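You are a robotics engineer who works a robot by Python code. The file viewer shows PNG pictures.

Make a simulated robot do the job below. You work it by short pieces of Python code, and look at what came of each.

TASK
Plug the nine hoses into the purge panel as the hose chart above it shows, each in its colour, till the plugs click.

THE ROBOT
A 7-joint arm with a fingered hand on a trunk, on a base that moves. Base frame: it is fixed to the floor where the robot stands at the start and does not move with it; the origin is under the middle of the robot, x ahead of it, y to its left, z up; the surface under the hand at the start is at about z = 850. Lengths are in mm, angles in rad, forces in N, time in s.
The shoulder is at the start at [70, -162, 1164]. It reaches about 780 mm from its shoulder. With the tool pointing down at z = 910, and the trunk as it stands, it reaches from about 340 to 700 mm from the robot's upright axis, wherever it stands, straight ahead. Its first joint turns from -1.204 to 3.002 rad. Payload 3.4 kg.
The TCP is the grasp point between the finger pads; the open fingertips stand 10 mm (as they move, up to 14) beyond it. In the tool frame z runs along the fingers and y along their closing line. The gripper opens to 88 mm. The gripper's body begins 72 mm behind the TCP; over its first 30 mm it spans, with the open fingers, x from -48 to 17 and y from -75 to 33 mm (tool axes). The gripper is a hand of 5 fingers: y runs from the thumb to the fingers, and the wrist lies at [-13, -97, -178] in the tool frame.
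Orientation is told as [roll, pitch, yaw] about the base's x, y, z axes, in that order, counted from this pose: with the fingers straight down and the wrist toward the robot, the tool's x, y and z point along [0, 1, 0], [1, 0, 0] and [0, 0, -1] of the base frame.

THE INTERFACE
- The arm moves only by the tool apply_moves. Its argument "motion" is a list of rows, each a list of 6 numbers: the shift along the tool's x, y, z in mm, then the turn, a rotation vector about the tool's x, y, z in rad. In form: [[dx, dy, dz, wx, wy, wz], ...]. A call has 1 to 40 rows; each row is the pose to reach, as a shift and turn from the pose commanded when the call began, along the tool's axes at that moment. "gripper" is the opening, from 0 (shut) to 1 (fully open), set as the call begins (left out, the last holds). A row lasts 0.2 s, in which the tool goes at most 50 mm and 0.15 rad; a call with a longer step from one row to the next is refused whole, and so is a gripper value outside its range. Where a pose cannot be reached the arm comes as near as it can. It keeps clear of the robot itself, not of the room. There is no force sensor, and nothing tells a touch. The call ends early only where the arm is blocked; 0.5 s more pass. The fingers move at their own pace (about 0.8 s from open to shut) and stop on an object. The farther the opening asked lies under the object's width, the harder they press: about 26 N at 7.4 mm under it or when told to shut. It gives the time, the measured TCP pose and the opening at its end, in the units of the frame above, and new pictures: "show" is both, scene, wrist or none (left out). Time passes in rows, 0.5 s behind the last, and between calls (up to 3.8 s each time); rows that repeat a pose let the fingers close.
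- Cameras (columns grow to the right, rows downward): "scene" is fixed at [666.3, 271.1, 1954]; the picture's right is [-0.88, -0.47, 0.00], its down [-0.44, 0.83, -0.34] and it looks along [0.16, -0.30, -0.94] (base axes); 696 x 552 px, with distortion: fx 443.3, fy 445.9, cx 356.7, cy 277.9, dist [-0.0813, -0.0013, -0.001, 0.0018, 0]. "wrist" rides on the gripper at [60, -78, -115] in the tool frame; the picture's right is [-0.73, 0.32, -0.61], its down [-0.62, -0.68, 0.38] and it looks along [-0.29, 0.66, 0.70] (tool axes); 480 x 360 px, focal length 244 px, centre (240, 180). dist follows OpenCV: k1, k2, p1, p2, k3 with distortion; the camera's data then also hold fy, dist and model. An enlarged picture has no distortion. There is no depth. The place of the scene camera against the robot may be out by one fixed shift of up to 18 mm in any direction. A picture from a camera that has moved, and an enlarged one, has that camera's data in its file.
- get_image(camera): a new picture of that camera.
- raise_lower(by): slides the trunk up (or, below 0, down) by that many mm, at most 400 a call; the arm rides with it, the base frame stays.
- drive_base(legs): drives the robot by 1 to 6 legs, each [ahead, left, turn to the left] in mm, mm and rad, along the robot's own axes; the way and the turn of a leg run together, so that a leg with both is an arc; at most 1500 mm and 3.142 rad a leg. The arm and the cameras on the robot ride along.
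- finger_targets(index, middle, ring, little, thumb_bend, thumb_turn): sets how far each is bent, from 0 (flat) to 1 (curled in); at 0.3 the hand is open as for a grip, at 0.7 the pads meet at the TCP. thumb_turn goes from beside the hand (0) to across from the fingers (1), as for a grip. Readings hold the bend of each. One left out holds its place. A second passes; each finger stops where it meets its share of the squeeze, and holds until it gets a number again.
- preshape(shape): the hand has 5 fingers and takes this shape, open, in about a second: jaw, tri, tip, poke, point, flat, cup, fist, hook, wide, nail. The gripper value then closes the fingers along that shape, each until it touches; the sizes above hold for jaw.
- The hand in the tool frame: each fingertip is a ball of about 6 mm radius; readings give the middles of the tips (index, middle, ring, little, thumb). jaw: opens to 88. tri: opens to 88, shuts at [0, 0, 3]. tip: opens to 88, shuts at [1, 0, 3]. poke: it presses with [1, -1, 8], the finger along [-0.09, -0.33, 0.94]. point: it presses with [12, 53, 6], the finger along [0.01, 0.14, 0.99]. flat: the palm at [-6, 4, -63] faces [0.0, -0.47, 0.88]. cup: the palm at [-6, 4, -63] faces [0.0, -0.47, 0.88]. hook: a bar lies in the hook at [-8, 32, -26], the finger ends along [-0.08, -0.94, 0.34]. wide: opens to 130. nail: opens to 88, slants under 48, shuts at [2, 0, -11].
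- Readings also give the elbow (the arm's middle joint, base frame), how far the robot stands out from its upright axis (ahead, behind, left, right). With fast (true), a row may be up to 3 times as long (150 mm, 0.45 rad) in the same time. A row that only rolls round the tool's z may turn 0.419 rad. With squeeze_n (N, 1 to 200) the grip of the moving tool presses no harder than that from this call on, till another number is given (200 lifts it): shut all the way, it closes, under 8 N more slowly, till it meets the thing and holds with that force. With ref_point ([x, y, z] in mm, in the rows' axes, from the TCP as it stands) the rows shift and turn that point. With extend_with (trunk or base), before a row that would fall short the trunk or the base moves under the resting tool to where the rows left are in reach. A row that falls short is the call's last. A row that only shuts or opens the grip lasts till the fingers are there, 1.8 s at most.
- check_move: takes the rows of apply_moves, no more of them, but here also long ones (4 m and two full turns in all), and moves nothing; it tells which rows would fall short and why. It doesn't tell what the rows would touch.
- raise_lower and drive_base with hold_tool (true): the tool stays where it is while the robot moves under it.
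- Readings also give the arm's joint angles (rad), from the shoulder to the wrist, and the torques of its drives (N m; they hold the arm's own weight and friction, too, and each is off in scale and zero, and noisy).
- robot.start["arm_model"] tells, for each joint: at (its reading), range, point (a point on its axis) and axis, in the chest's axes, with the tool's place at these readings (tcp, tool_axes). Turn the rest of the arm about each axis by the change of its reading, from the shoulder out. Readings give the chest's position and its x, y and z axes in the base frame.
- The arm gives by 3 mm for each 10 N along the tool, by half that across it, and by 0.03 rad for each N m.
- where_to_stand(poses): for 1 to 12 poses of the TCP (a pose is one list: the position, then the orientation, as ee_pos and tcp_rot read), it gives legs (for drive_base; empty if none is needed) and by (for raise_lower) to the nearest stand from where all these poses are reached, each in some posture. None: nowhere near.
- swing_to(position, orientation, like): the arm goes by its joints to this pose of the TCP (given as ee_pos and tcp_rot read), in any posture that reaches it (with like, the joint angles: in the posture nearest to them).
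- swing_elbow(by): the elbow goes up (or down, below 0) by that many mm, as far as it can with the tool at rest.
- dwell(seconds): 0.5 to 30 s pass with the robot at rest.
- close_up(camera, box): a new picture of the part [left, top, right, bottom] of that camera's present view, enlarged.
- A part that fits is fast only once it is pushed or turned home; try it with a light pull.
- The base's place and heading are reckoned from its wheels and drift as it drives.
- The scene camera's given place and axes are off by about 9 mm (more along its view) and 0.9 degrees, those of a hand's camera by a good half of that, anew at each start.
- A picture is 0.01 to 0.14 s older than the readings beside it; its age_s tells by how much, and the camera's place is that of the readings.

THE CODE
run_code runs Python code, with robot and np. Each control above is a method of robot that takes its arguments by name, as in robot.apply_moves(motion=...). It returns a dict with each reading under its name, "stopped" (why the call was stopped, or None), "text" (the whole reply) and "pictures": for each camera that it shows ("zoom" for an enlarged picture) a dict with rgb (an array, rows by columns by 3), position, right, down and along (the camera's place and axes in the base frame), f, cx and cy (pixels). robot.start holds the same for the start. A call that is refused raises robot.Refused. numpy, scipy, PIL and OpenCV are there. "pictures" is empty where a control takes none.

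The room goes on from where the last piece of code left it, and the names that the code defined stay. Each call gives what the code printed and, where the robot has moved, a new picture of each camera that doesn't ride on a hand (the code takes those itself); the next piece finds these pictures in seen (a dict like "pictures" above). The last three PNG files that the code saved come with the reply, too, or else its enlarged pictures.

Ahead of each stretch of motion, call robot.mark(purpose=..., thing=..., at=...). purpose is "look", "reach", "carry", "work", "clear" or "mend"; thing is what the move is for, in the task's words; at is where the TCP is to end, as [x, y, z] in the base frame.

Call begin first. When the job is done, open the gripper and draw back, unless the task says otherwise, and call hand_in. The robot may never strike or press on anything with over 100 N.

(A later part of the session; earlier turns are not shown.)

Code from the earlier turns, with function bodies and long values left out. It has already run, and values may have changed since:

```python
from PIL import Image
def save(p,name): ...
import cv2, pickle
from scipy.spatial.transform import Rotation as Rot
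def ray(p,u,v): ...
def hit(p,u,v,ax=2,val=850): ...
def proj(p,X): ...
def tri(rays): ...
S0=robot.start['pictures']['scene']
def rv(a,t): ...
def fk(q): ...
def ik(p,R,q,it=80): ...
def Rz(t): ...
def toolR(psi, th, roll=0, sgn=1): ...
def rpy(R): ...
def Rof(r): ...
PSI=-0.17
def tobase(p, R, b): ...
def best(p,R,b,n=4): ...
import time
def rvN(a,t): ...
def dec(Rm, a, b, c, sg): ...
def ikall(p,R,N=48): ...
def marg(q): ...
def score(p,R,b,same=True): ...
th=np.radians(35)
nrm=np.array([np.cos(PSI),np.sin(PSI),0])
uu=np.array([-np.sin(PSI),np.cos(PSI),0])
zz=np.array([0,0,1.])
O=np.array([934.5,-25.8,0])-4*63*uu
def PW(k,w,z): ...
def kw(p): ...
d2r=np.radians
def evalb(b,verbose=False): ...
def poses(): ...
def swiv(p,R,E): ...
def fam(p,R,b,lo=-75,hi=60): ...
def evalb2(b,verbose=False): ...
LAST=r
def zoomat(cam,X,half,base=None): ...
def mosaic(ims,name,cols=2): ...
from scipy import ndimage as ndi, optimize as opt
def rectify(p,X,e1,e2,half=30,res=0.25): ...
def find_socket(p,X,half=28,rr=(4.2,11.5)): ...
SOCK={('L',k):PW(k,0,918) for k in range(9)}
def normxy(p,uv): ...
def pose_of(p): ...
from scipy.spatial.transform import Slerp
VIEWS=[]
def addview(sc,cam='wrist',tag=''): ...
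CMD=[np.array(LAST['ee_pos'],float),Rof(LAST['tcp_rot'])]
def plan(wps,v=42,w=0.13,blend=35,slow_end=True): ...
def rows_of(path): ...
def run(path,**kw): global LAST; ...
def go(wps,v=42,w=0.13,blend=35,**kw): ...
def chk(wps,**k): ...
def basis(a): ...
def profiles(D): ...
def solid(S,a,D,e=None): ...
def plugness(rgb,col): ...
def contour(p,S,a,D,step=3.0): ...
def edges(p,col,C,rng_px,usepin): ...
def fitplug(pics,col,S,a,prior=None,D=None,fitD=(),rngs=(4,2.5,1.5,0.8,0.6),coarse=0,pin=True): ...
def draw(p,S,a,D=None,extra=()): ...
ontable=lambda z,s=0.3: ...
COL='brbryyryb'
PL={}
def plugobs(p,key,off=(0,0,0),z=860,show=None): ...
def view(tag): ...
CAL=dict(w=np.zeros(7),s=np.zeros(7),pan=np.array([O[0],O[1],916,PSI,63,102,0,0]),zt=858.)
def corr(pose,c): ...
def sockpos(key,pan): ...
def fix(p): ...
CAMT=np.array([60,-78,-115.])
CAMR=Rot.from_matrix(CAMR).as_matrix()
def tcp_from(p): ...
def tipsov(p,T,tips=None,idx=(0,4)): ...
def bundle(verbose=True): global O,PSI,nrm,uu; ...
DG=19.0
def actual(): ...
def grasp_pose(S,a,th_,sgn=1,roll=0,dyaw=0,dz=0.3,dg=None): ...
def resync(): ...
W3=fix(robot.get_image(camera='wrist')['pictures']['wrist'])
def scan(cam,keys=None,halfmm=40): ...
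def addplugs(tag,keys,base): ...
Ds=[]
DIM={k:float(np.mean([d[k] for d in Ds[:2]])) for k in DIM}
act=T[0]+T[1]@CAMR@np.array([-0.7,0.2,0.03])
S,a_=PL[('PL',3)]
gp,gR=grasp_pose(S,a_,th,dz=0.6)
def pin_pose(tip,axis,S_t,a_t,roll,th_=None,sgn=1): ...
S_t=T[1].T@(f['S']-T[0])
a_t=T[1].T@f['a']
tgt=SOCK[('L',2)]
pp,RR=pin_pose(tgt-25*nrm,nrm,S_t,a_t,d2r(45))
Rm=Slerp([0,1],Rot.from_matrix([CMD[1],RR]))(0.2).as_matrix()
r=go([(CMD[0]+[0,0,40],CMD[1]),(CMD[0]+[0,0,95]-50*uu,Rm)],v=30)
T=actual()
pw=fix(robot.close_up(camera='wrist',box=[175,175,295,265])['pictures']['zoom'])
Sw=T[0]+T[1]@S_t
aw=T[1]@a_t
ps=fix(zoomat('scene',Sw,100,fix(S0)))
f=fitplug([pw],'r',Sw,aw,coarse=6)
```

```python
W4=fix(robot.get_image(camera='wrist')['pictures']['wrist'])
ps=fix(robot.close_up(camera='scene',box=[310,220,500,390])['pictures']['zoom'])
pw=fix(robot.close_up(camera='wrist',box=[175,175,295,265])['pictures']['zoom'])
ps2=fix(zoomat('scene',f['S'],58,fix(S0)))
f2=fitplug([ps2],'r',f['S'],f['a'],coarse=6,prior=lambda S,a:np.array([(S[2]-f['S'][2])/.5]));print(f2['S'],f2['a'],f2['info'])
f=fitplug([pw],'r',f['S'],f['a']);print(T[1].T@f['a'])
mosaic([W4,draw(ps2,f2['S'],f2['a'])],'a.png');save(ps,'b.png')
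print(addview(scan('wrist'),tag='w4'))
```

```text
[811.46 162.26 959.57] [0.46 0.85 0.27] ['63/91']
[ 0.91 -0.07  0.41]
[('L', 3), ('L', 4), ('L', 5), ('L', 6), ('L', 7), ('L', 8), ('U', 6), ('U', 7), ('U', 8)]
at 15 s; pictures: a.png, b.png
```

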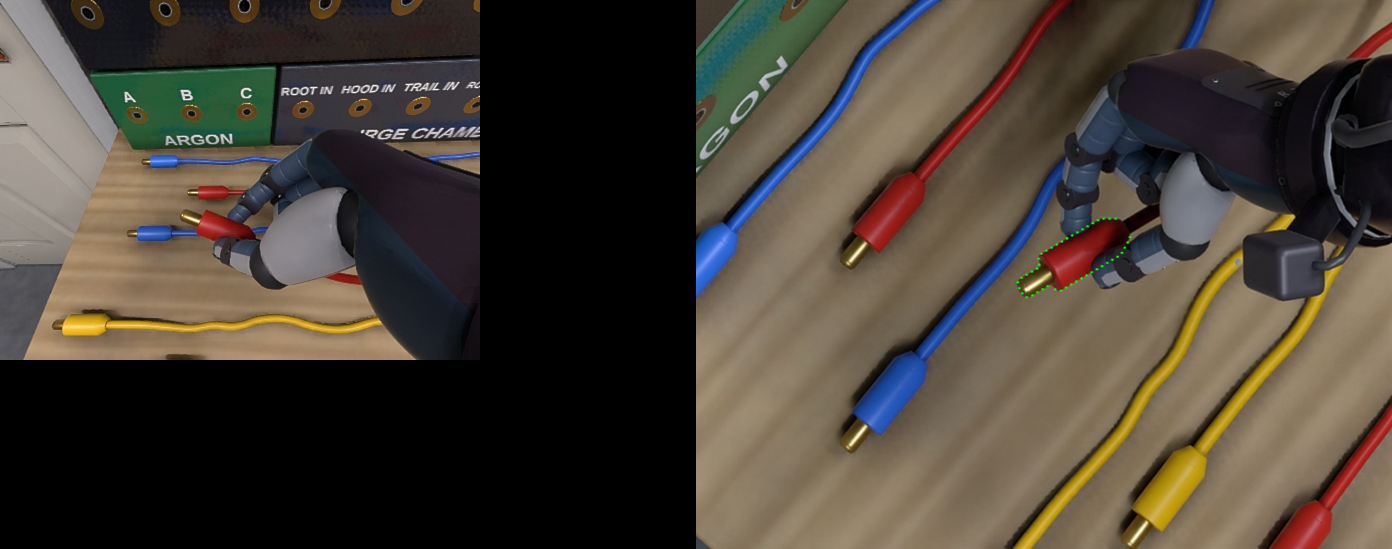

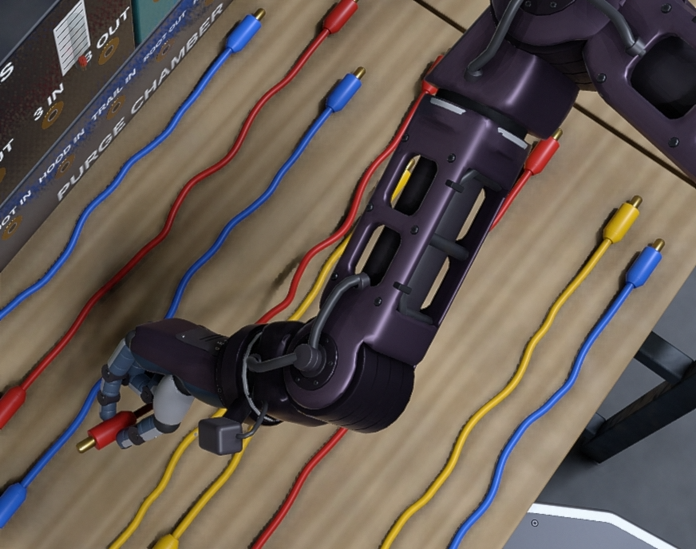

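```python
bundle(False)
S_t=T[1].T@(f['S']-T[0]);a_t=T[1].T@f['a']
tgt=SOCK[('L',2)]
pp,RR=pin_pose(tgt-40*nrm,nrm,S_t,a_t,d2r(45))
Rm=Slerp([0,1],Rot.from_matrix([CMD[1],RR]))(0.7).as_matrix()
r=go([(PW(3.3,115,955),Rm),(pp,RR)],v=35)
def inhand(col,S_t,a_t,wbox=None,both=True,coarse=6):
    T=actual();Sw=T[0]+T[1]@S_t;aw=T[1]@a_t
    base=fix(robot.get_image(camera='wrist')['pictures']['wrist'])
    pw=fix(zoomat('wrist',Sw-5*aw,62,base));ps=fix(zoomat('scene',Sw,58,fix(S0)))
    f=fitplug([pw],col,Sw,aw,coarse=coarse);f=fitplug([pw],col,f['S'],f['a'])
    print('in tool',T[1].T@(f['S']-DG*f['a']-T[0]),T[1].T@f['a'],'theta %.1f'%np.degrees(np.arcsin((T[1].T@f['a'])[2])),f['info'],'S',f['S'],'a',f['a'],f['sd'])
    return f,T,pw,ps,base
f,T,pw,ps,base=inhand('r',S_t,a_t)
mosaic([tipsov(dict(pw,rgb=draw(pw,f['S'],f['a'])),T),draw(ps,f['S'],f['a']),base],'a.png');print(LAST['fingertips'])
```

```text
t 17.4 pos [846.4, -133.6, 913.6] err [1.03 2.07 0.49] [-0.0, -0.005, 0.001] gap 0.0 q [0.65, 1.35, -1.27, 1.6, 1.09, -0.73, 2.88] chest z 1320.1 stopped None
in tool [ 38.77 -42.4  -82.82] [-0.28 -0.86  0.42] theta 24.7 ['32/765'] S [ 845.1  -150.28 1012.14] a [0.14 0.96 0.26] [ 2.02 19.91 19.97  0.02  0.3 ]
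[[1.9, 2.9, 3.4], [-6.6, -2.9, -40.8], [-20.6, -6.3, -47.6], [-30.1, -6.4, -53.9], [-2.4, -1.9, 0.3]]
at 17 s; pictures: scene, a.png
```

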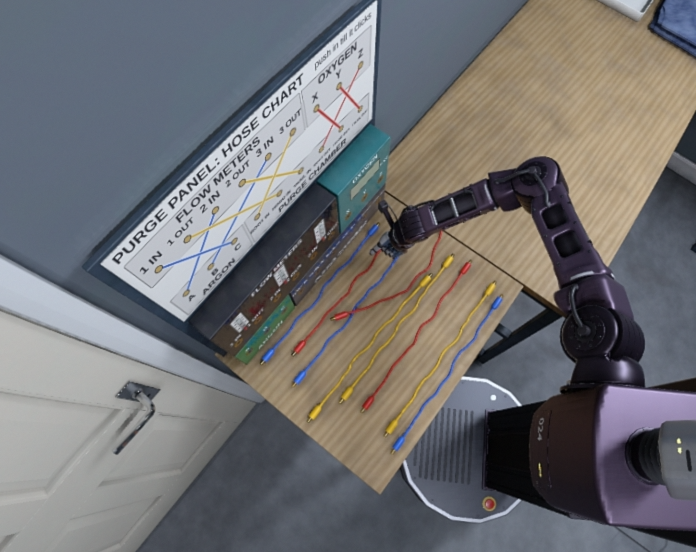

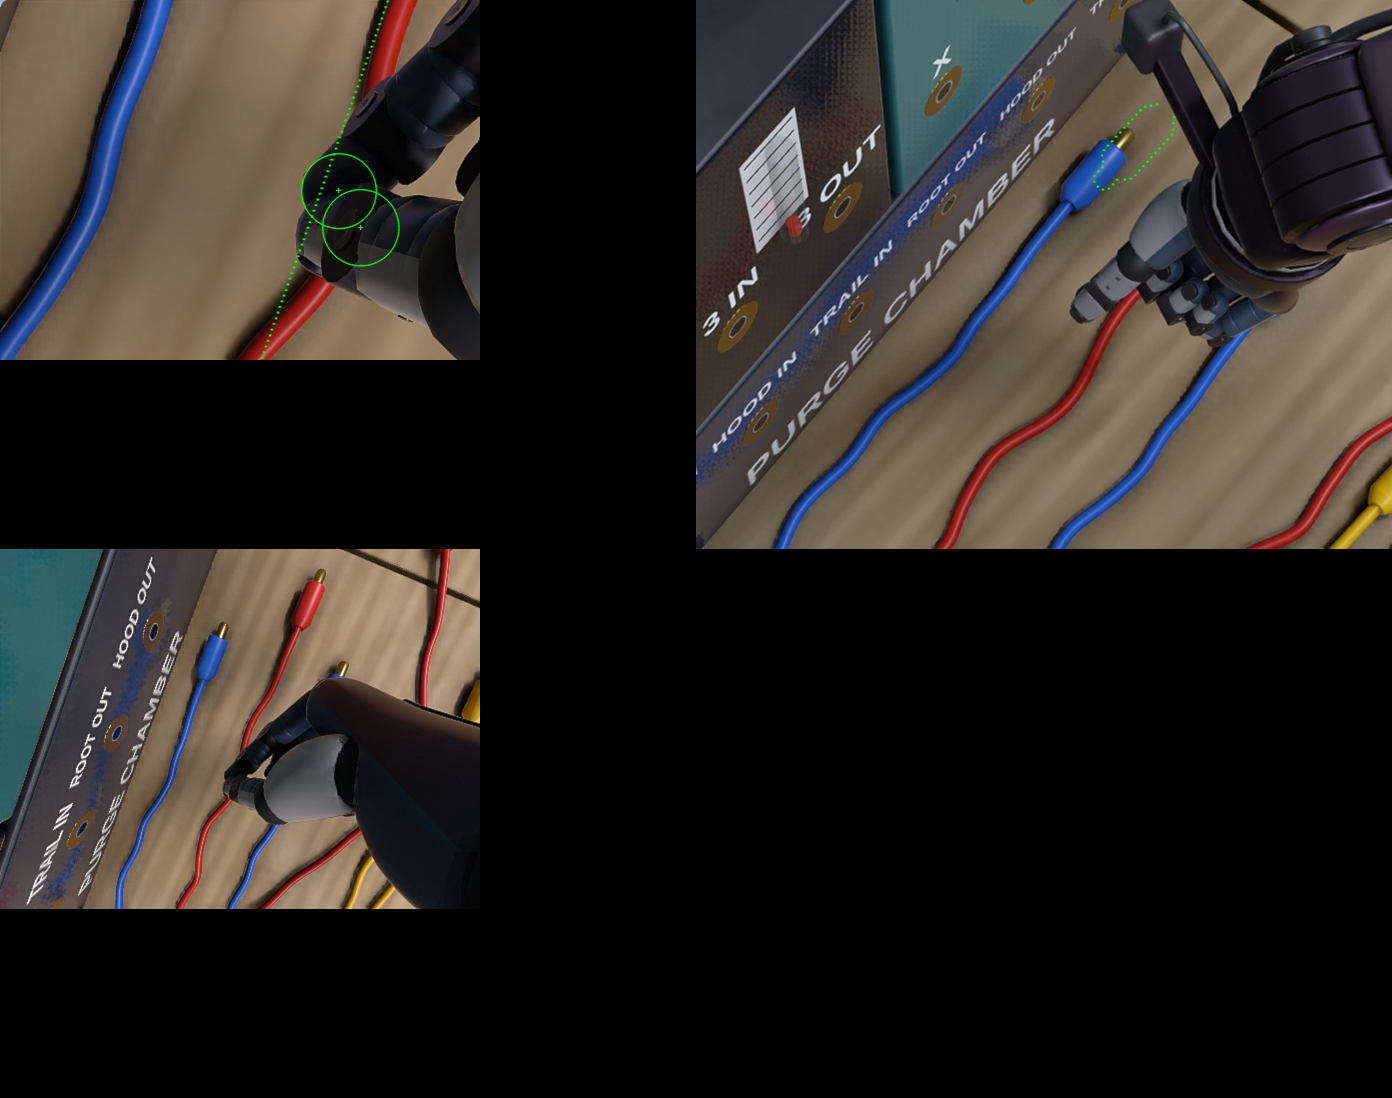

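```python
print(addview(scan('wrist'),tag='w5'))
ps=fix(robot.close_up(camera='scene',box=[300,190,490,350])['pictures']['zoom']);save(ps,'a.png')
ps2=fix(robot.close_up(camera='scene',box=[290,270,406,362])['pictures']['zoom']);save(ps2,'b.png')
def topview(p=None,name='c.png',k0=-3,k1=10,w0=-20,w1=480,res=0.8,z=856):
    if p is None:p=fix(robot.close_up(camera='scene',box=[200,160,560,500])['pictures']['zoom'])
    us=np.arange(k1*63.65,k0*63.65,-res);ws=np.arange(w0,w1,res);U,Wd=np.meshgrid(us,ws)
    P=O+U.reshape(-1,1)*uu-Wd.reshape(-1,1)*nrm+z*zz
    uv=proj(p,P).astype(np.float32).reshape(len(ws),len(us),2)-0.5
    im=cv2.remap(np.asarray(p['rgb']).astype(np.uint8),uv[...,0],uv[...,1],cv2.INTER_CUBIC)
    for k in range(k0,k1+1):
        x=int((k1-k)*63.65/res);cv2.line(im,(x,0),(x,10),(255,255,255),1);cv2.putText(im,str(k),(x+2,20),0,0.45,(255,255,255),1)
    for w in range(0,w1,50):
        y=int((w-w0)/res);cv2.line(im,(0,y),(10,y),(255,255,255),1);cv2.putText(im,str(w),(12,y+4),0,0.45,(255,255,255),1)
    if name:Image.fromarray(im).save(name)
    return im
def PW(k,w,z): return O+k*63.65*uu-w*nrm+z*zz
def kw(p): return np.array([(p-O)@uu/63.65,-(p-O)@nrm])
topview();bundle();print(LAST['text'])
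```

```text
[('L', 1), ('L', 2), ('L', 3)]
wrist w1 9 rms 0.05 max 0.12 [-0.13  0.77 -0.37 -0.06  0.27  0.82]
scene  36 rms 0.18 max 0.85 
wrist w2 9 rms 0.04 max 0.08 [ 0.27 -1.01  0.53  0.47  0.36 -1.62]
   tip wrist [ 0.07 -0.94]
   tip wrist [0.81 1.5 ]
   tip scene [-0.61  0.04]
   tip scene [ 0.25 -0.2 ]
wrist w3 8 rms 0.03 max 0.09 [-0.65  0.06  0.46  0.28 -0.88 -0.33]
wrist w4 9 rms 0.02 max 0.08 [ 0.13  0.25 -0.24 -1.91  0.78 -0.15]
wrist w5 3 rms 0.01 max 0.01 [ 0.19  0.09 -0.25 -0.43 -0.08  0.55]
w [ -0.45  -3.66   4.61 -10.17   5.01  -8.02  -0.07] [0.53 0.68 1.46 1.73 1.67 2.73 0.91]
s [-8.8   3.88 -0.07 -3.85 -1.18  0.7  -0.01] [1.71 1.66 3.69 1.53 1.59 2.61 1.62]
pan [898.8453, -271.9749, 909.1578, -0.1741, 63.8281, 104.6885, 0.0003, 0.0] [1.05 1.17 1.49 0.   0.17 0.29 0.   0.  ] zt 857.4157946139117 1.2962228819180495
clock: 17.4
ee_pos: [846.4, -133.6, 913.6]
tcp_rot: [0.365, 0.778, -1.835]
finger_gap: 0.0
shape: tip
bend: [0.71, 0.94, 0.96, 0.98, 0.7, 1.0]
fingertips: [[1.9, 2.9, 3.4], [-6.6, -2.9, -40.8], [-20.6, -6.3, -47.6], [-30.1, -6.4, -53.9], [-2.4, -1.9, 0.3]]
joint angles: [0.648, 1.354, -1.272, 1.595, 1.091, -0.731, 2.883]
joint torques: [4.23, 10.45, 4.61, 1.2, -0.23, -0.03, 0.08]
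elbow: [572.9, -261.1, 1251.5]
joints allow a turn about the tool's z of: [1.571, -1.571]
trunk travel left (down, up): [-807.0, 133.0]
robot x, y, heading: [283.5, 116.6, 0.357]
stands out: [443.0, 261.0, 261.0, 521.0]
chest position: [289.5, 118.1, 1320.1]
chest axes: [[0.9354, 0.3536, -0.0002], [-0.3536, 0.9354, 0.0024], [0.001, -0.0022, 1.0]]
at 17 s; pictures: a.png, b.png, c.png
```

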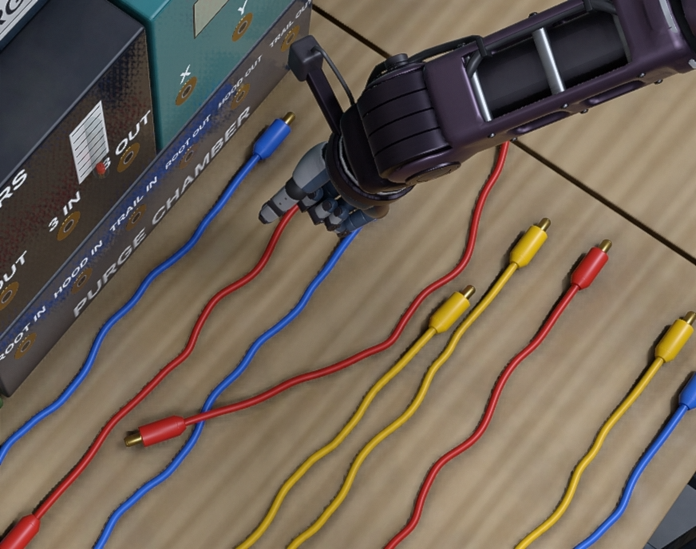

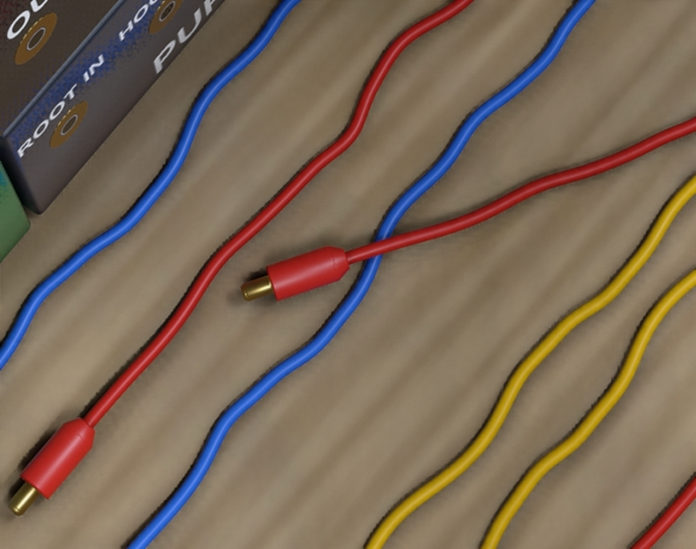

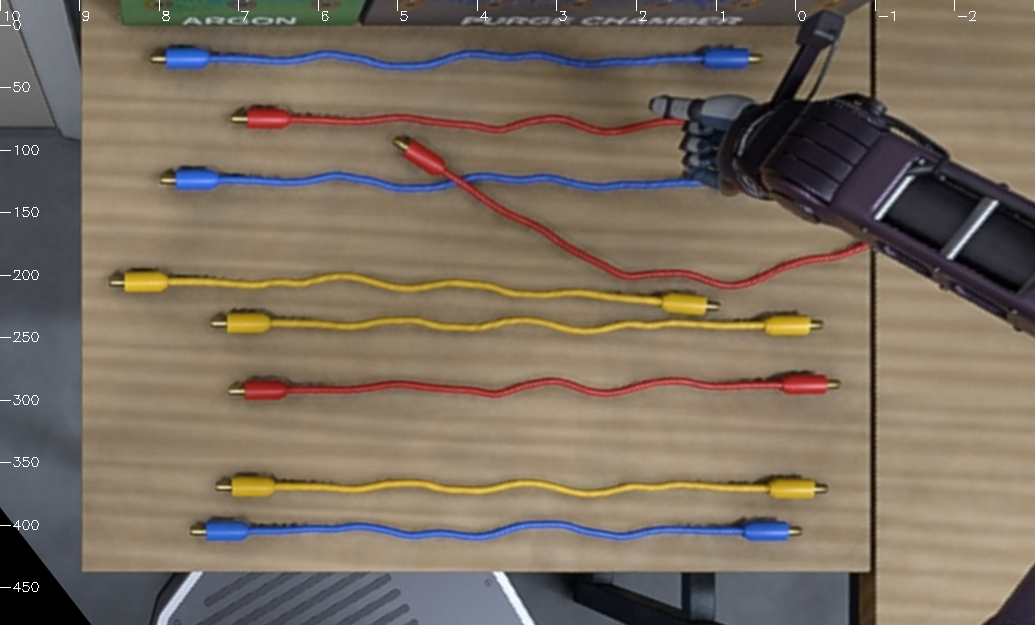

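```python
SF=lambda: fix(S0)
def scene_plug(col,k,w,head,coarse=12,zs=1.5,free=False):
    """plug near panel coords (k,w); head = pin heading from the panel normal, deg (+ left)"""
    S=PW(k,w,CAL['zt']);a=Rz(d2r(head))@nrm;p=fix(zoomat('scene',S-12*a,58,SF()))
    pr=lambda S,a:np.array([(S[2]-CAL['zt'])/zs,a[2]/0.03])
    f=fitplug([p],col,S,a,pr,coarse=coarse,rngs=(5,4,2.5,1.5,1,0.8))
    print(col,'S',f['S'],'kw',kw(f['S']),'head %.1f'%np.degrees(np.arctan2(f['a']@uu,f['a']@nrm)),f['a'],f['info']);return f,p
def localtop(p,X,marks=(),half=60,res=0.2,z=None):
    X=np.r_[X[:2],z or CAL['zt']-3];im,s=rectify(p,X,-uu,-nrm,half,res)
    for M,rad in marks:
        c=np.array([-(M-X)@uu,-(M-X)@nrm]);cv2.circle(im,tuple(((c+half)/res).astype(int).tolist()),int(rad/res),(0,255,0),1,cv2.LINE_AA)
    return im
f,p=scene_plug('r',4.85,100,53)
S,a_=f['S'],f['a'];side=np.cross(a_,zz)
mosaic([draw(p,S,a_),localtop(p,S-15*a_,[(S-dg*a_+s*side*19,6) for dg in(15,) for s in(1,-1)])],'a.png')
```

```text
r S [856.24  52.35 857.27] kw [ 4.9  98.14] head 57.0 [ 0.68  0.73 -0.  ] ['76/85']
at 17 s; pictures: a.png
```

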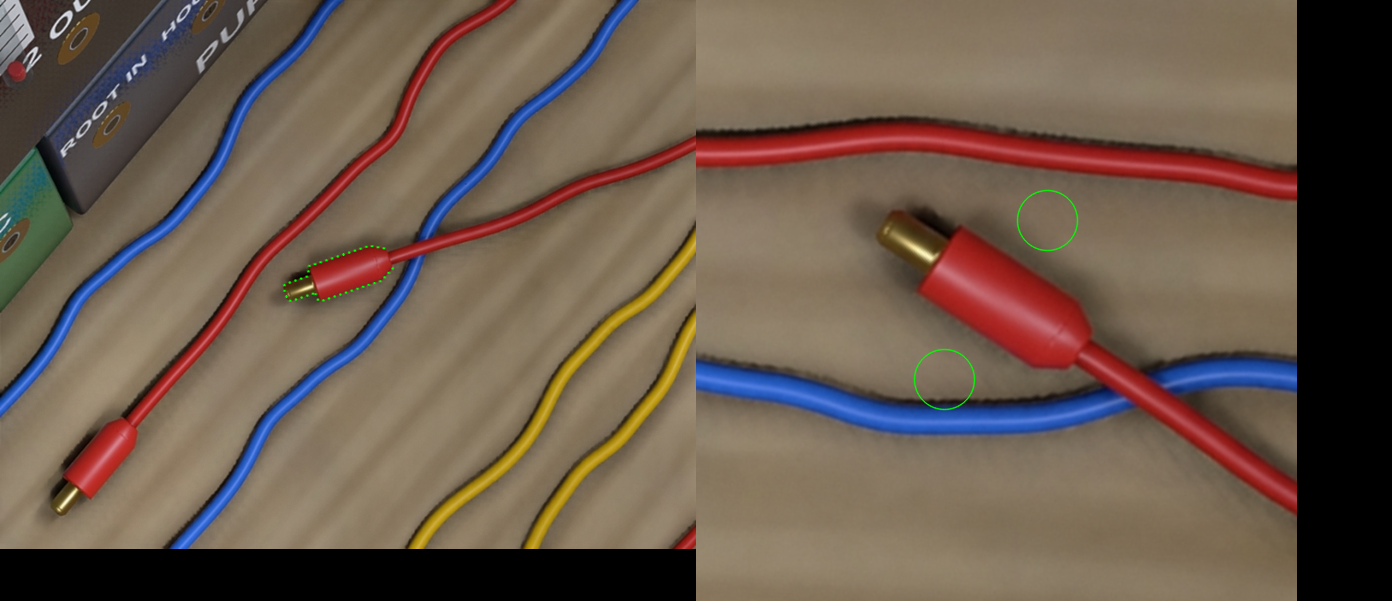

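```python
DG=18.0;GP=np.array([0.5,-1.0,3.6])
gp,gR=grasp_pose(S,a_,th,dz=0)
robot.mark(purpose='mend',thing='dropped plug of the red hose',at=gp.round().tolist())
CMD[0]=CMD[0]+[0.3,1.2,0.3]
Rm=Slerp([0,1],Rot.from_matrix([CMD[1],gR]))(0.8).as_matrix()
r=go([(gp+[-5,-15,60],Rm),(gp+[0,0,22],gR)],gripper=0.29)
def localize(tag=None,keys=None,verbose=True):
    """true camera/tool pose from the sockets in view; returns a picture fixer and the tool pose"""
    sc=scan('wrist',keys);ob={k:o['xy'] for k,o in sc.items() if o['e']<0.13 and o['q']>0.08 and 3.7<o['r']<4.6}
    raw=pose_of(robot.get_image(camera='wrist')['pictures']['wrist']);c=CAL['w']
    rp=np.array(LAST['ee_pos']);rR=Rof(LAST['tcp_rot'])
    def res(d):
        pose=corr(raw,d);po,R=corr(pose,c);Rt_=pose[1]@CAMR.T
        o=[d/np.r_[[0.7]*3,[0.002]*3],(pose[0]-Rt_@CAMT-rp)/1.0]
        if ob:
            X=(np.array([SOCK[k] for k in ob])-po)@R;o.append(((X[:,:2]/X[:,2:]*(1+c[6])-np.array(list(ob.values())))*X[:,2:]/0.1).ravel())
        return np.concatenate(o)
    r=opt.least_squares(res,np.zeros(6),loss='soft_l1',f_scale=2,x_scale=np.r_[1,1,1,.003,.003,.003]);d=r.x
    if tag and len(ob)>1: VIEWS.append(dict(cam='wrist',pose=raw,ob=ob,tag=tag))
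    pose=corr(raw,d);Rt_=pose[1]@CAMR.T;T=(pose[0]-Rt_@CAMT,Rt_);po,R=corr(pose,c)
    def fx(p):
        q={k:v for k,v in p.items() if k[0]!='_'};q.update(position=po,right=R[:,0],down=R[:,1],along=R[:,2],f=p['f']*(1+c[6]),raw=raw);q['fy']=q['f'];return q
    if verbose:print('sockets',len(ob),'d',d*[1,1,1,1e3,1e3,1e3],'rms %.2f'%(np.sqrt(np.mean(r.fun[9:]**2))*0.1 if ob else 0),'T-CMD',T[0]-CMD[0],np.round(Rot.from_matrix(T[1]@CMD[1].T).as_rotvec(),3).tolist())
    return fx,T
def wpic(fx): return fx(robot.get_image(camera='wrist')['pictures']['wrist'])
fx,T=localize('w6');base=wpic(fx)
pw=fx(zoomat('wrist',S-12*a_,55,base));ps=fix(zoomat('scene',S-12*a_,58,SF()))
f=fitplug([pw,ps],'r',S,a_,coarse=6);print(f['S'],f['a'],f['info'],f['sd'])
f1=fitplug([pw],'r',f['S'],f['a']);print(f1['S'],f1['a'],f1['info'],f1['sd'])
mosaic([tipsov(dict(pw,rgb=draw(pw,f['S'],f['a'])),T),tipsov(dict(ps,rgb=draw(ps,f['S'],f['a'])),T)],'a.png');print(LAST['fingertips'])
```

```text
t 20.4 pos [843.4, 36.3, 882.4] err [ 0.4  -0.4   0.45] [-0.001, -0.001, 0.003] gap 22.7 q [0.64, 0.96, -1.42, 1.74, -0.08, -1.12, 2.71] chest z 1319.9 stopped None
sockets 6 d [ 0.03  1.   -1.53 -0.48 -0.52 -1.52] rms 0.03 T-CMD [-0.09 -1.    0.38] [-0.003, -0.001, 0.002]
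[856.15  52.49 858.09] [0.67 0.74 0.02] ['163/234', '66/85'] [0.21 0.09 0.42 0.01 0.02]
[856.03  52.52 858.32] [0.67 0.74 0.02] ['162/233'] [0.36 0.11 0.68 0.01 0.02]
[[-0.7, 18.3, 3.9], [-6.7, -2.6, -39.3], [-21.6, -5.8, -46.6], [-31.7, -6.7, -52.0], [-0.5, -19.5, 2.7]]
at 20 s; pictures: scene, a.png
```

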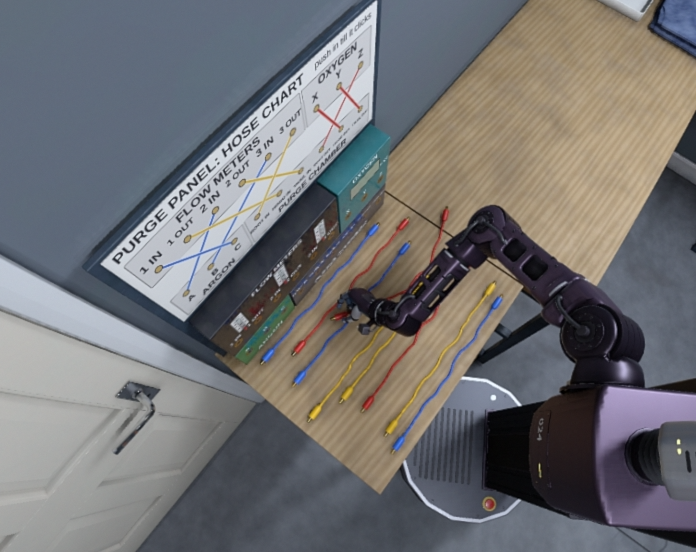

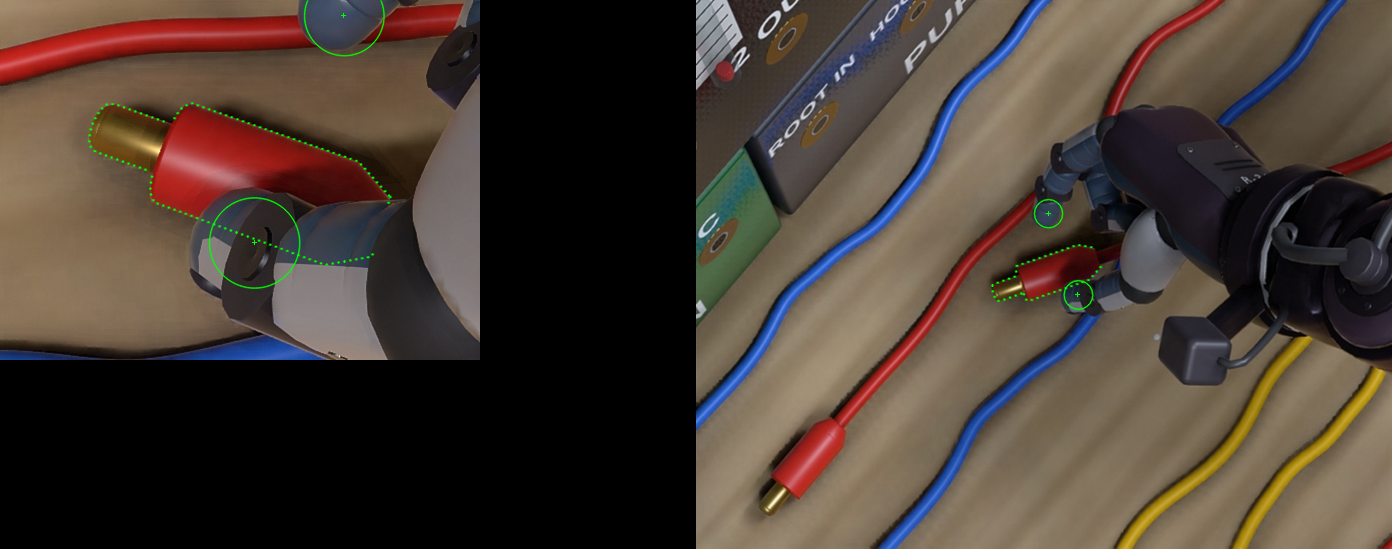

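```python
S,a_=f['S'].copy(),f['a'].copy();S[2]=CAL['zt'];a_[2]=0;a_/=np.linalg.norm(a_)
GP=np.array([0.0,-0.8,3.4])
gp,gR=grasp_pose(S,a_,th,dz=-3.5)
tq0=LAST['joint torques']
r=go([(gp,gR)],v=12)
print(tq0,LAST['joint torques'],LAST['fingertips'])
fx,T=localize('w7');base=wpic(fx)
print('tips z',[(T[0]+T[1]@np.array(t))[2].round(1) for t in LAST['fingertips']])
pw=fx(zoomat('wrist',S-12*a_,55,base));ps=fix(zoomat('scene',S-12*a_,58,SF()))
f=fitplug([pw,ps],'r',S,a_,coarse=6);print(f['S'],f['a'],f['info'],'in tool',T[1].T@(f['S']-DG*f['a']-T[0]),T[1].T@f['a'])
mosaic([tipsov(dict(pw,rgb=draw(pw,f['S'],f['a'])),T),tipsov(dict(ps,rgb=draw(ps,f['S'],f['a'])),T)],'a.png')
```

```text
t 21.6 pos [841.7, 35.1, 861.6] err [-1.71 -2.01  4.9 ] [0.006, -0.003, 0.001] gap 23.2 q [0.6, 0.93, -1.41, 1.66, -0.13, -1.04, 2.73] chest z 1319.9 stopped None
[5.02, 7.24, 4.26, 2.8, -0.67, -0.35, 0.08] [3.61, 6.03, 2.07, 1.59, 0.18, -0.04, -0.14] [[-0.7, 18.3, 3.9], [-6.7, -2.6, -39.3], [-21.6, -5.8, -46.6], [-31.7, -6.7, -52.0], [2.0, -18.5, 3.1]]
sockets 6 d [-0.33 -0.29 -1.1   0.78  1.12 -0.19] rms 0.01 T-CMD [-1.67 -2.62  3.79] [0.002, -0.002, 0.002]
tips z [np.float64(856.9), np.float64(888.8), np.float64(886.1), np.float64(884.7), np.float64(859.1)]
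[855.89  52.44 858.14] [ 0.68  0.73 -0.02] ['231/257', '77/85'] in tool [ 2.78 -1.77  4.41] [0.81 0.02 0.59]
at 22 s; pictures: scene, a.png
```

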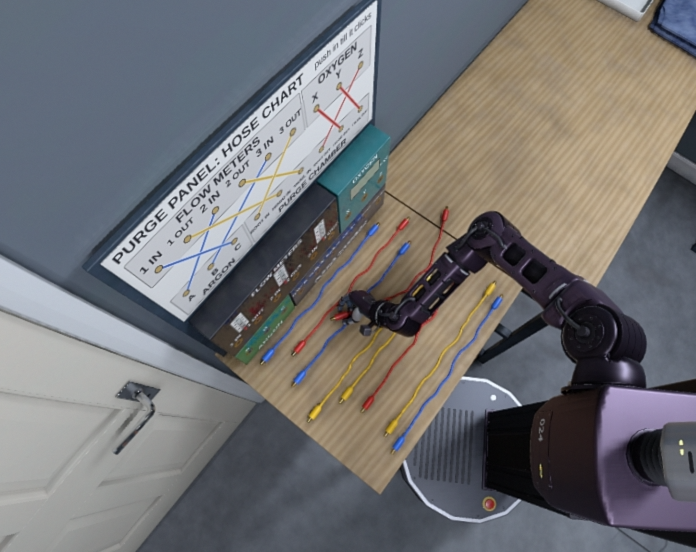

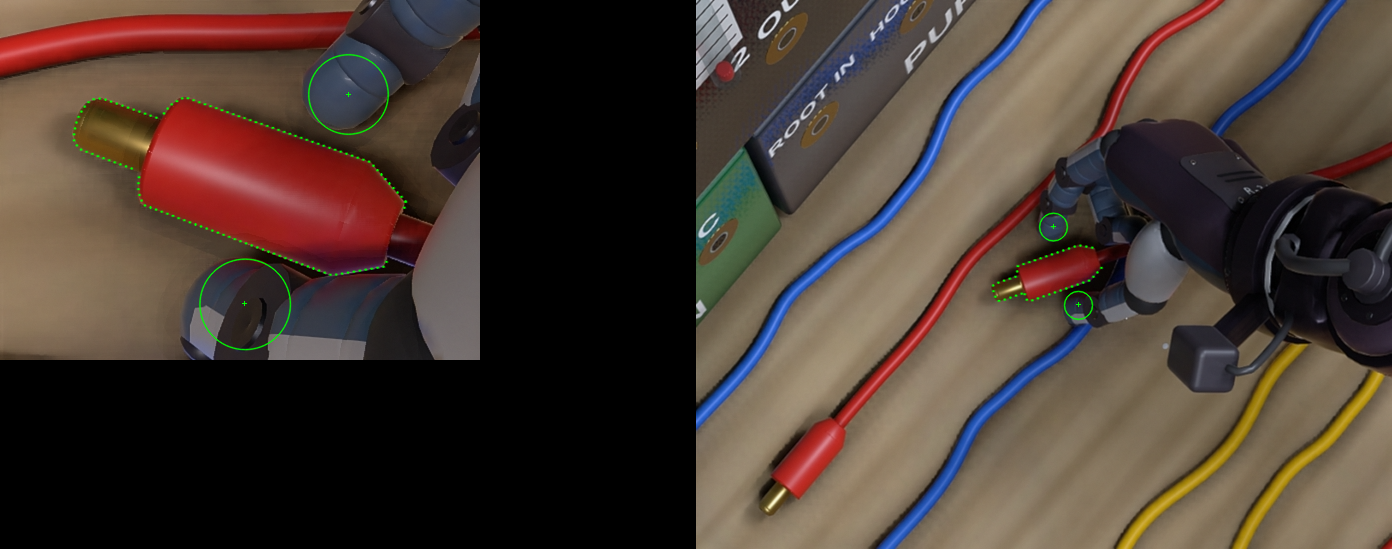

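```python
r=run([(CMD[0],CMD[1])],gripper=0.0,squeeze_n=16)
print(LAST['joint torques'],LAST['fingertips'],LAST['bend'])
def look(col,S,a_,tag=None,coarse=5,half=55,usescene=True,name='a.png'):
    fx,T=localize(tag);base=wpic(fx)
    pw=fx(zoomat('wrist',S-8*a_,half,base));ps=fix(zoomat('scene',S-12*a_,58,SF()))
    f=fitplug([pw,ps] if usescene else [pw],col,S,a_,coarse=coarse)
    f['St']=T[1].T@(f['S']-T[0]);f['at']=T[1].T@f['a'];tips=np.array(LAST['fingertips']);m=(tips[0]+tips[4])/2;v=m-f['St'];dg=-v@f['at']
    print('S',f['S'],'a',np.round(f['a'],3).tolist(),f['info'],'| tool a',f['at'],'theta %.1f dg %.1f'%(np.degrees(np.arctan2(f['at'][2],abs(f['at'][0]))),dg),'tips off axis',v+dg*f['at'],'tip dist %.1f'%np.linalg.norm(tips[0]-tips[4]))
    mosaic([tipsov(dict(pw,rgb=draw(pw,f['S'],f['a'])),T),tipsov(dict(ps,rgb=draw(ps,f['S'],f['a'])),T)],name)
    return f,T,fx
f,T,fx=look('r',S,a_)
print('tips z',[(T[0]+T[1]@np.array(t))[2].round(1) for t in LAST['fingertips']])
```

```text
t 22.8 pos [843.4, 36.5, 859.6] err [-0.01 -0.61  2.9 ] [0.0, -0.004, 0.001] gap 10.1 q [0.6, 0.92, -1.42, 1.65, -0.13, -1.05, 2.74] chest z 1319.7 stopped None
[3.94, 5.95, 2.72, 1.52, -0.1, -0.25, -0.03] [[1.3, 8.4, 2.4], [-6.4, -3.2, -42.2], [-21.1, -6.4, -48.5], [-31.5, -6.7, -54.0], [1.4, -13.0, 3.1]] [0.66, 0.95, 0.97, 0.98, 0.64, 1.0]
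sockets 6 d [ 1.2   0.51 -1.15 -0.08  0.58 -0.71] rms 0.03 T-CMD [-0.66 -1.87  2.28] [-0.0, -0.004, 0.0]
S [854.61  52.82 862.34] a [0.413, 0.806, 0.424] ['133/248', '15/74'] | tool a [ 0.96 -0.23  0.16] theta 9.3 dg 18.2 tips off axis [-0.25 -3.59 -3.72] tip dist 21.4
tips z [np.float64(857.8), np.float64(889.8), np.float64(886.5), np.float64(885.0), np.float64(857.2)]
at 23 s; pictures: scene, a.png
```

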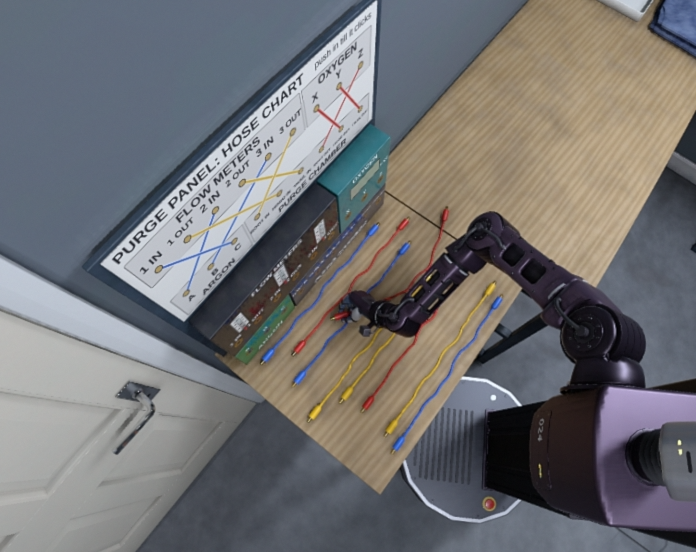

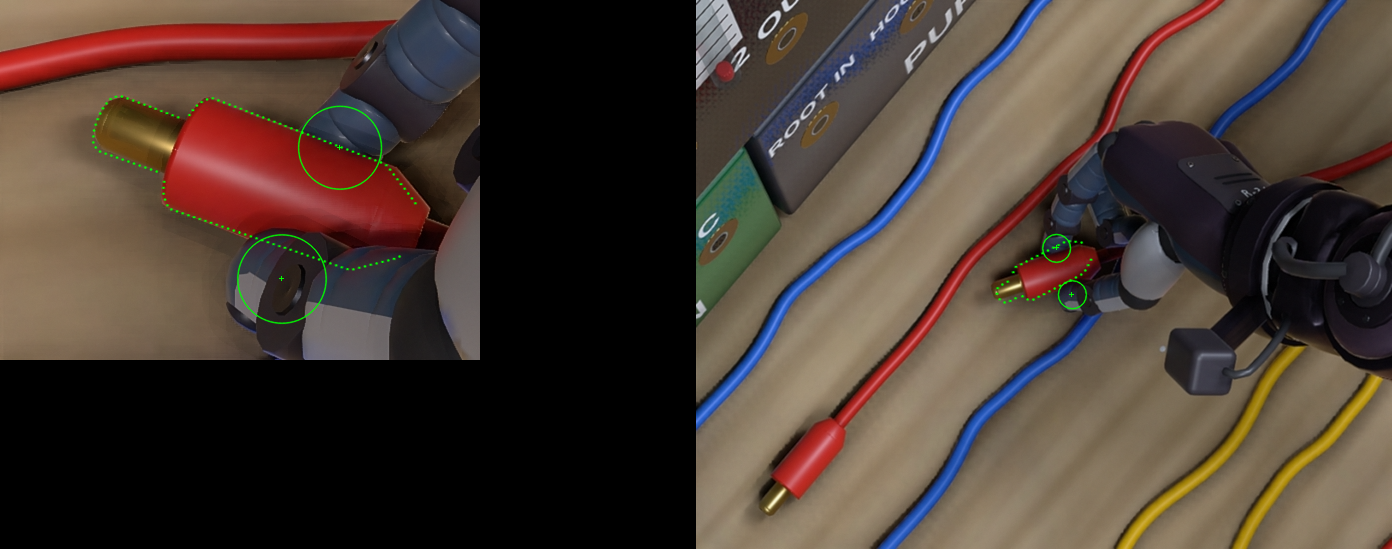

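```python
def nin(f): return sum(int(s.split('/')[0])*(1 if i==0 else 1.5) for i,s in enumerate(f['info']))
def fitbest(pics,col,S,a,prior=None,wide=False):
    c=[fitplug(pics,col,S,a,prior,rngs=(3,2,1.5,1,0.7,0.5)),fitplug(pics,col,S,a,prior,rngs=(6,5,3,2,1.5,1,0.7,0.5)),fitplug(pics,col,S,a,prior,coarse=8,rngs=(3,3,2,1.5,1,0.7,0.5))]
    if wide:
        e1,e2=basis(a)
        for d in(e1,-e1,e2,-e2):
            a2=a+0.3*d;a2/=np.linalg.norm(a2);c.append(fitplug(pics,col,S-DG*a+DG*a2,a2,prior,rngs=(5,4,3,2,1.5,1,0.7,0.5)))
    f=max(c,key=nin);g=fitplug(pics,col,f['S'],f['a'],prior,rngs=(1.5,1,0.7,0.5,0.5));return max([g,f],key=nin)
def look(col,S,a_,tag=None,half=55,usescene=True,name='a.png',held=True,wide=False,keys=None,showbase=False):
    fx,T=localize(tag,keys);base=wpic(fx)
    if isinstance(S,dict): S,a_=T[0]+T[1]@S['St'],T[1]@S['at']
    pw=fx(zoomat('wrist',S-8*a_,half,base));ps=fix(zoomat('scene',S-12*a_,58,SF()))
    tips=np.array(LAST['fingertips']);m=(tips[0]+tips[4])/2;mw=T[0]+T[1]@m
    pr=(lambda S,a:np.cross(mw-S,a)/2.0) if held else None
    f=fitbest([pw,ps] if usescene else [pw],col,S,a_,pr,wide)
    f['St']=T[1].T@(f['S']-T[0]);f['at']=T[1].T@f['a'];v=m-f['St'];dg=-v@f['at'];f['tip']=f['S']+DIM['Lp']*f['a']
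    print('S',f['S'],'a',np.round(f['a'],3).tolist(),f['info'],'| tool a',f['at'],'theta %.1f dg %.1f'%(np.degrees(np.arctan2(f['at'][2],abs(f['at'][0]))),dg),'tips off axis',v+dg*f['at'],'tip dist %.1f'%np.linalg.norm(tips[0]-tips[4]))
    ims=[dict(pw,rgb=draw(pw,f['S'],f['a']))['rgb'],draw(ps,f['S'],f['a'])]
    if showbase: ims[0]=np.vstack([ims[0],cv2.resize(np.asarray(base['rgb']).astype(np.uint8),(252,189),interpolation=cv2.INTER_AREA).repeat(1,0)[:, :].copy() if False else np.asarray(base['rgb']).astype(np.uint8)])
    h=max(i.shape[0] for i in ims);Image.fromarray(np.hstack([np.pad(i,((0,h-i.shape[0]),(0,0),(0,0))) for i in ims])).save(name)
    return f,T,fx
t=time.time();f,T,fx=look('r',S,a_);print(time.time()-t)
```

```text
sockets 6 d [ 1.2   0.51 -1.16 -0.08  0.57 -0.71] rms 0.03 T-CMD [-0.67 -1.88  2.28] [-0.0, -0.004, 0.0]
S [856.15  52.55 860.1 ] a [0.676, 0.736, 0.032] ['198/260', '69/85'] | tool a [0.84 0.01 0.55] theta 33.3 dg 19.2 tips off axis [-1.08 -0.49  1.66] tip dist 21.4
5.413100719451904
at 23 s; pictures: a.png
```

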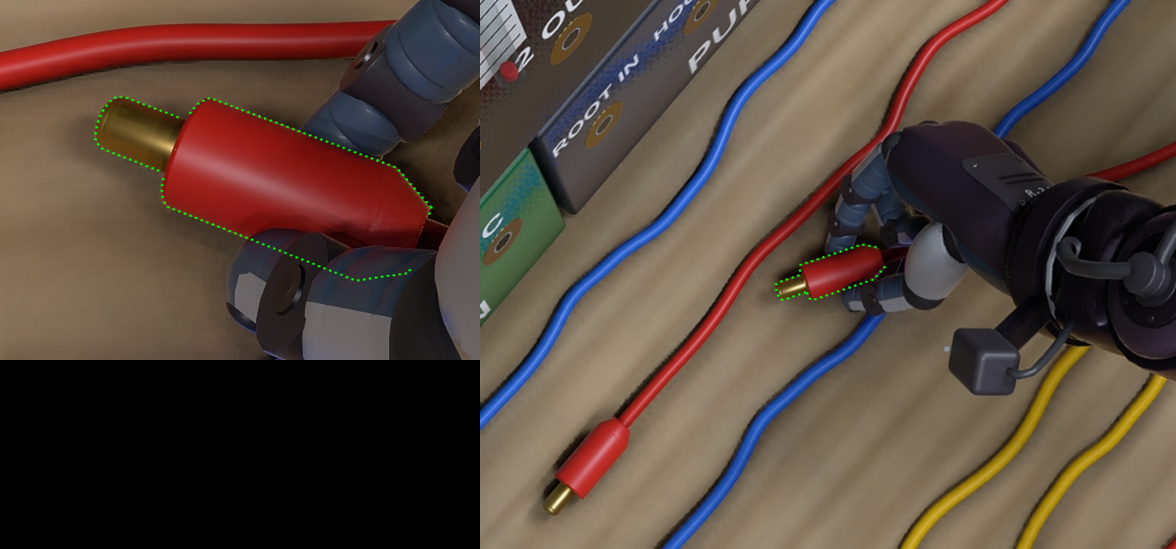

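```python
robot.mark(purpose='carry',thing='red hose plug to ROOT OUT',at=(SOCK[('L',2)]-18*nrm).round().tolist())
Rm=toolR(PSI+d2r(32),th,d2r(20))
r=go([(CMD[0]+[0,0,35],CMD[1]),(PW(3.7,100,925),Rm)],v=28)
print(LAST['fingertips'])
f,T,fx=look('r',f,None,'w8');topview()
```

```text
t 24.8 pos [842.2, -22.5, 925.2] err [1.05 0.21 0.2 ] [0.004, 0.0, -0.0] gap 9.7 q [0.64, 1.15, -1.25, 1.87, 0.38, -1.14, 2.89] chest z 1319.9 stopped None
[[0.8, 9.9, 3.5], [-7.2, -2.3, -48.5], [-22.1, -3.7, -54.7], [-30.9, -4.5, -59.0], [1.3, -11.6, 1.7]]
sockets 6 d [ 0.71  0.94 -0.89 -1.01  1.51  1.01] rms 0.02 T-CMD [ 0.11 -0.74 -0.08] [0.002, 0.0, 0.002]
S [861.17 -14.68 927.18] a [0.918, 0.372, 0.134] ['191/263', '60/89'] | tool a [ 0.88 -0.04  0.47] theta 27.8 dg 19.7 tips off axis [-0.46 -0.37  0.84] tip dist 21.6
at 25 s; pictures: scene, a.png, c.png
```

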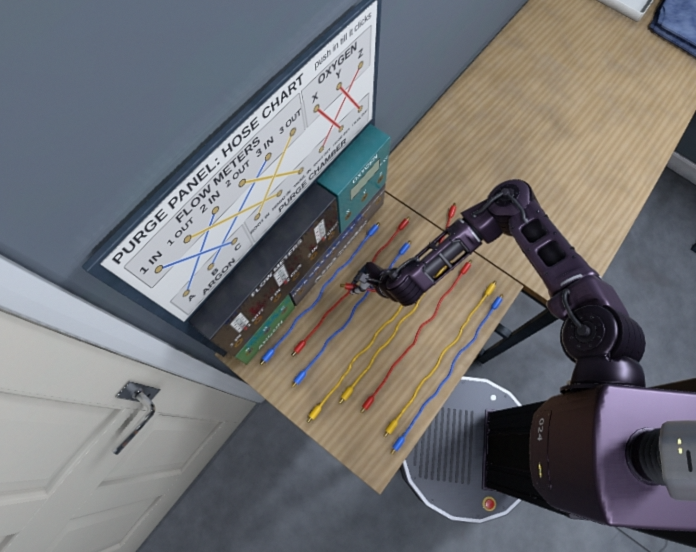

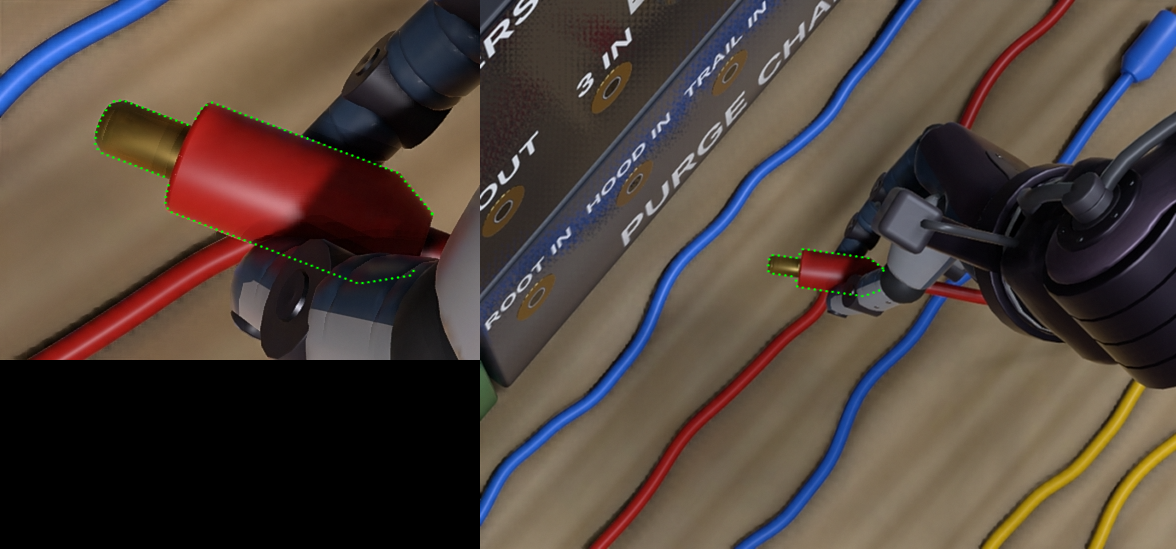

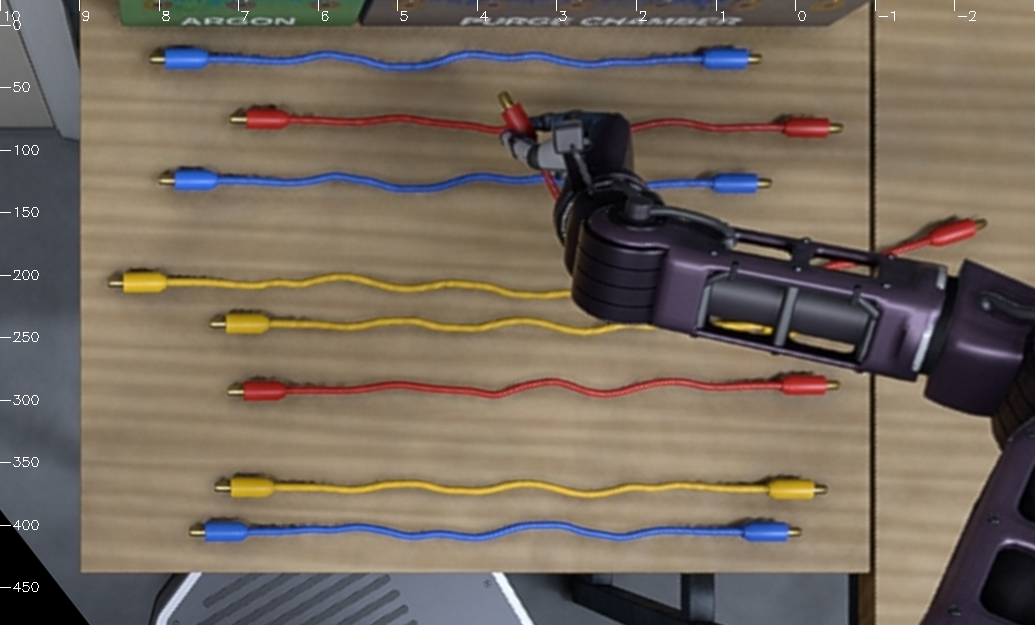

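```python
bundle(False)
tgt=SOCK[('L',2)]
pp,RR=pin_pose(tgt-18*nrm,nrm,f['St'],f['at'],d2r(45),th_=d2r(28))
r=go([(pp-22*nrm+[0,0,4],Slerp([0,1],Rot.from_matrix([CMD[1],RR]))(0.9).as_matrix()),(pp,RR)],v=28,blend=20)
print(LAST['fingertips'])
f,T,fx=look('r',f,None,'w9',showbase=True)
def report(f,tgt):
    d=f['tip']-tgt;print('tip from socket: left %.2f up %.2f depth %.2f | axis left %.1f up %.1f deg'%(d@uu,d[2],d@nrm,np.degrees(f['a']@uu),np.degrees(f['a'][2])))
report(f,tgt)
```

```text
t 27.1 pos [870.2, -140.4, 912.4] err [-0.03 -1.63  2.4 ] [0.0, -0.002, 0.001] gap 8.9 q [0.56, 1.3, -1.13, 1.5, 1.05, -0.73, 2.86] chest z 1319.9 stopped None
[[0.8, 9.9, 3.5], [-7.2, -2.3, -48.5], [-22.1, -3.7, -54.7], [-30.9, -4.5, -59.0], [1.5, -12.5, 2.7]]
sockets 3 d [ 0.7   0.14  0.45 -0.14  1.24 -0.67] rms 0.02 T-CMD [-0.1  -2.18  1.38] [-0.003, -0.001, 0.002]
S [ 891.63 -145.93  912.2 ] a [0.974, -0.223, -0.031] ['197/263', '54/80'] | tool a [0.89 0.02 0.45] theta 26.9 dg 19.6 tips off axis [-1.52 -0.33  3.  ] tip dist 22.4
tip from socket: left -4.89 up 2.15 depth -17.57 | axis left -3.0 up -1.8 deg
at 27 s; pictures: scene, a.png
```

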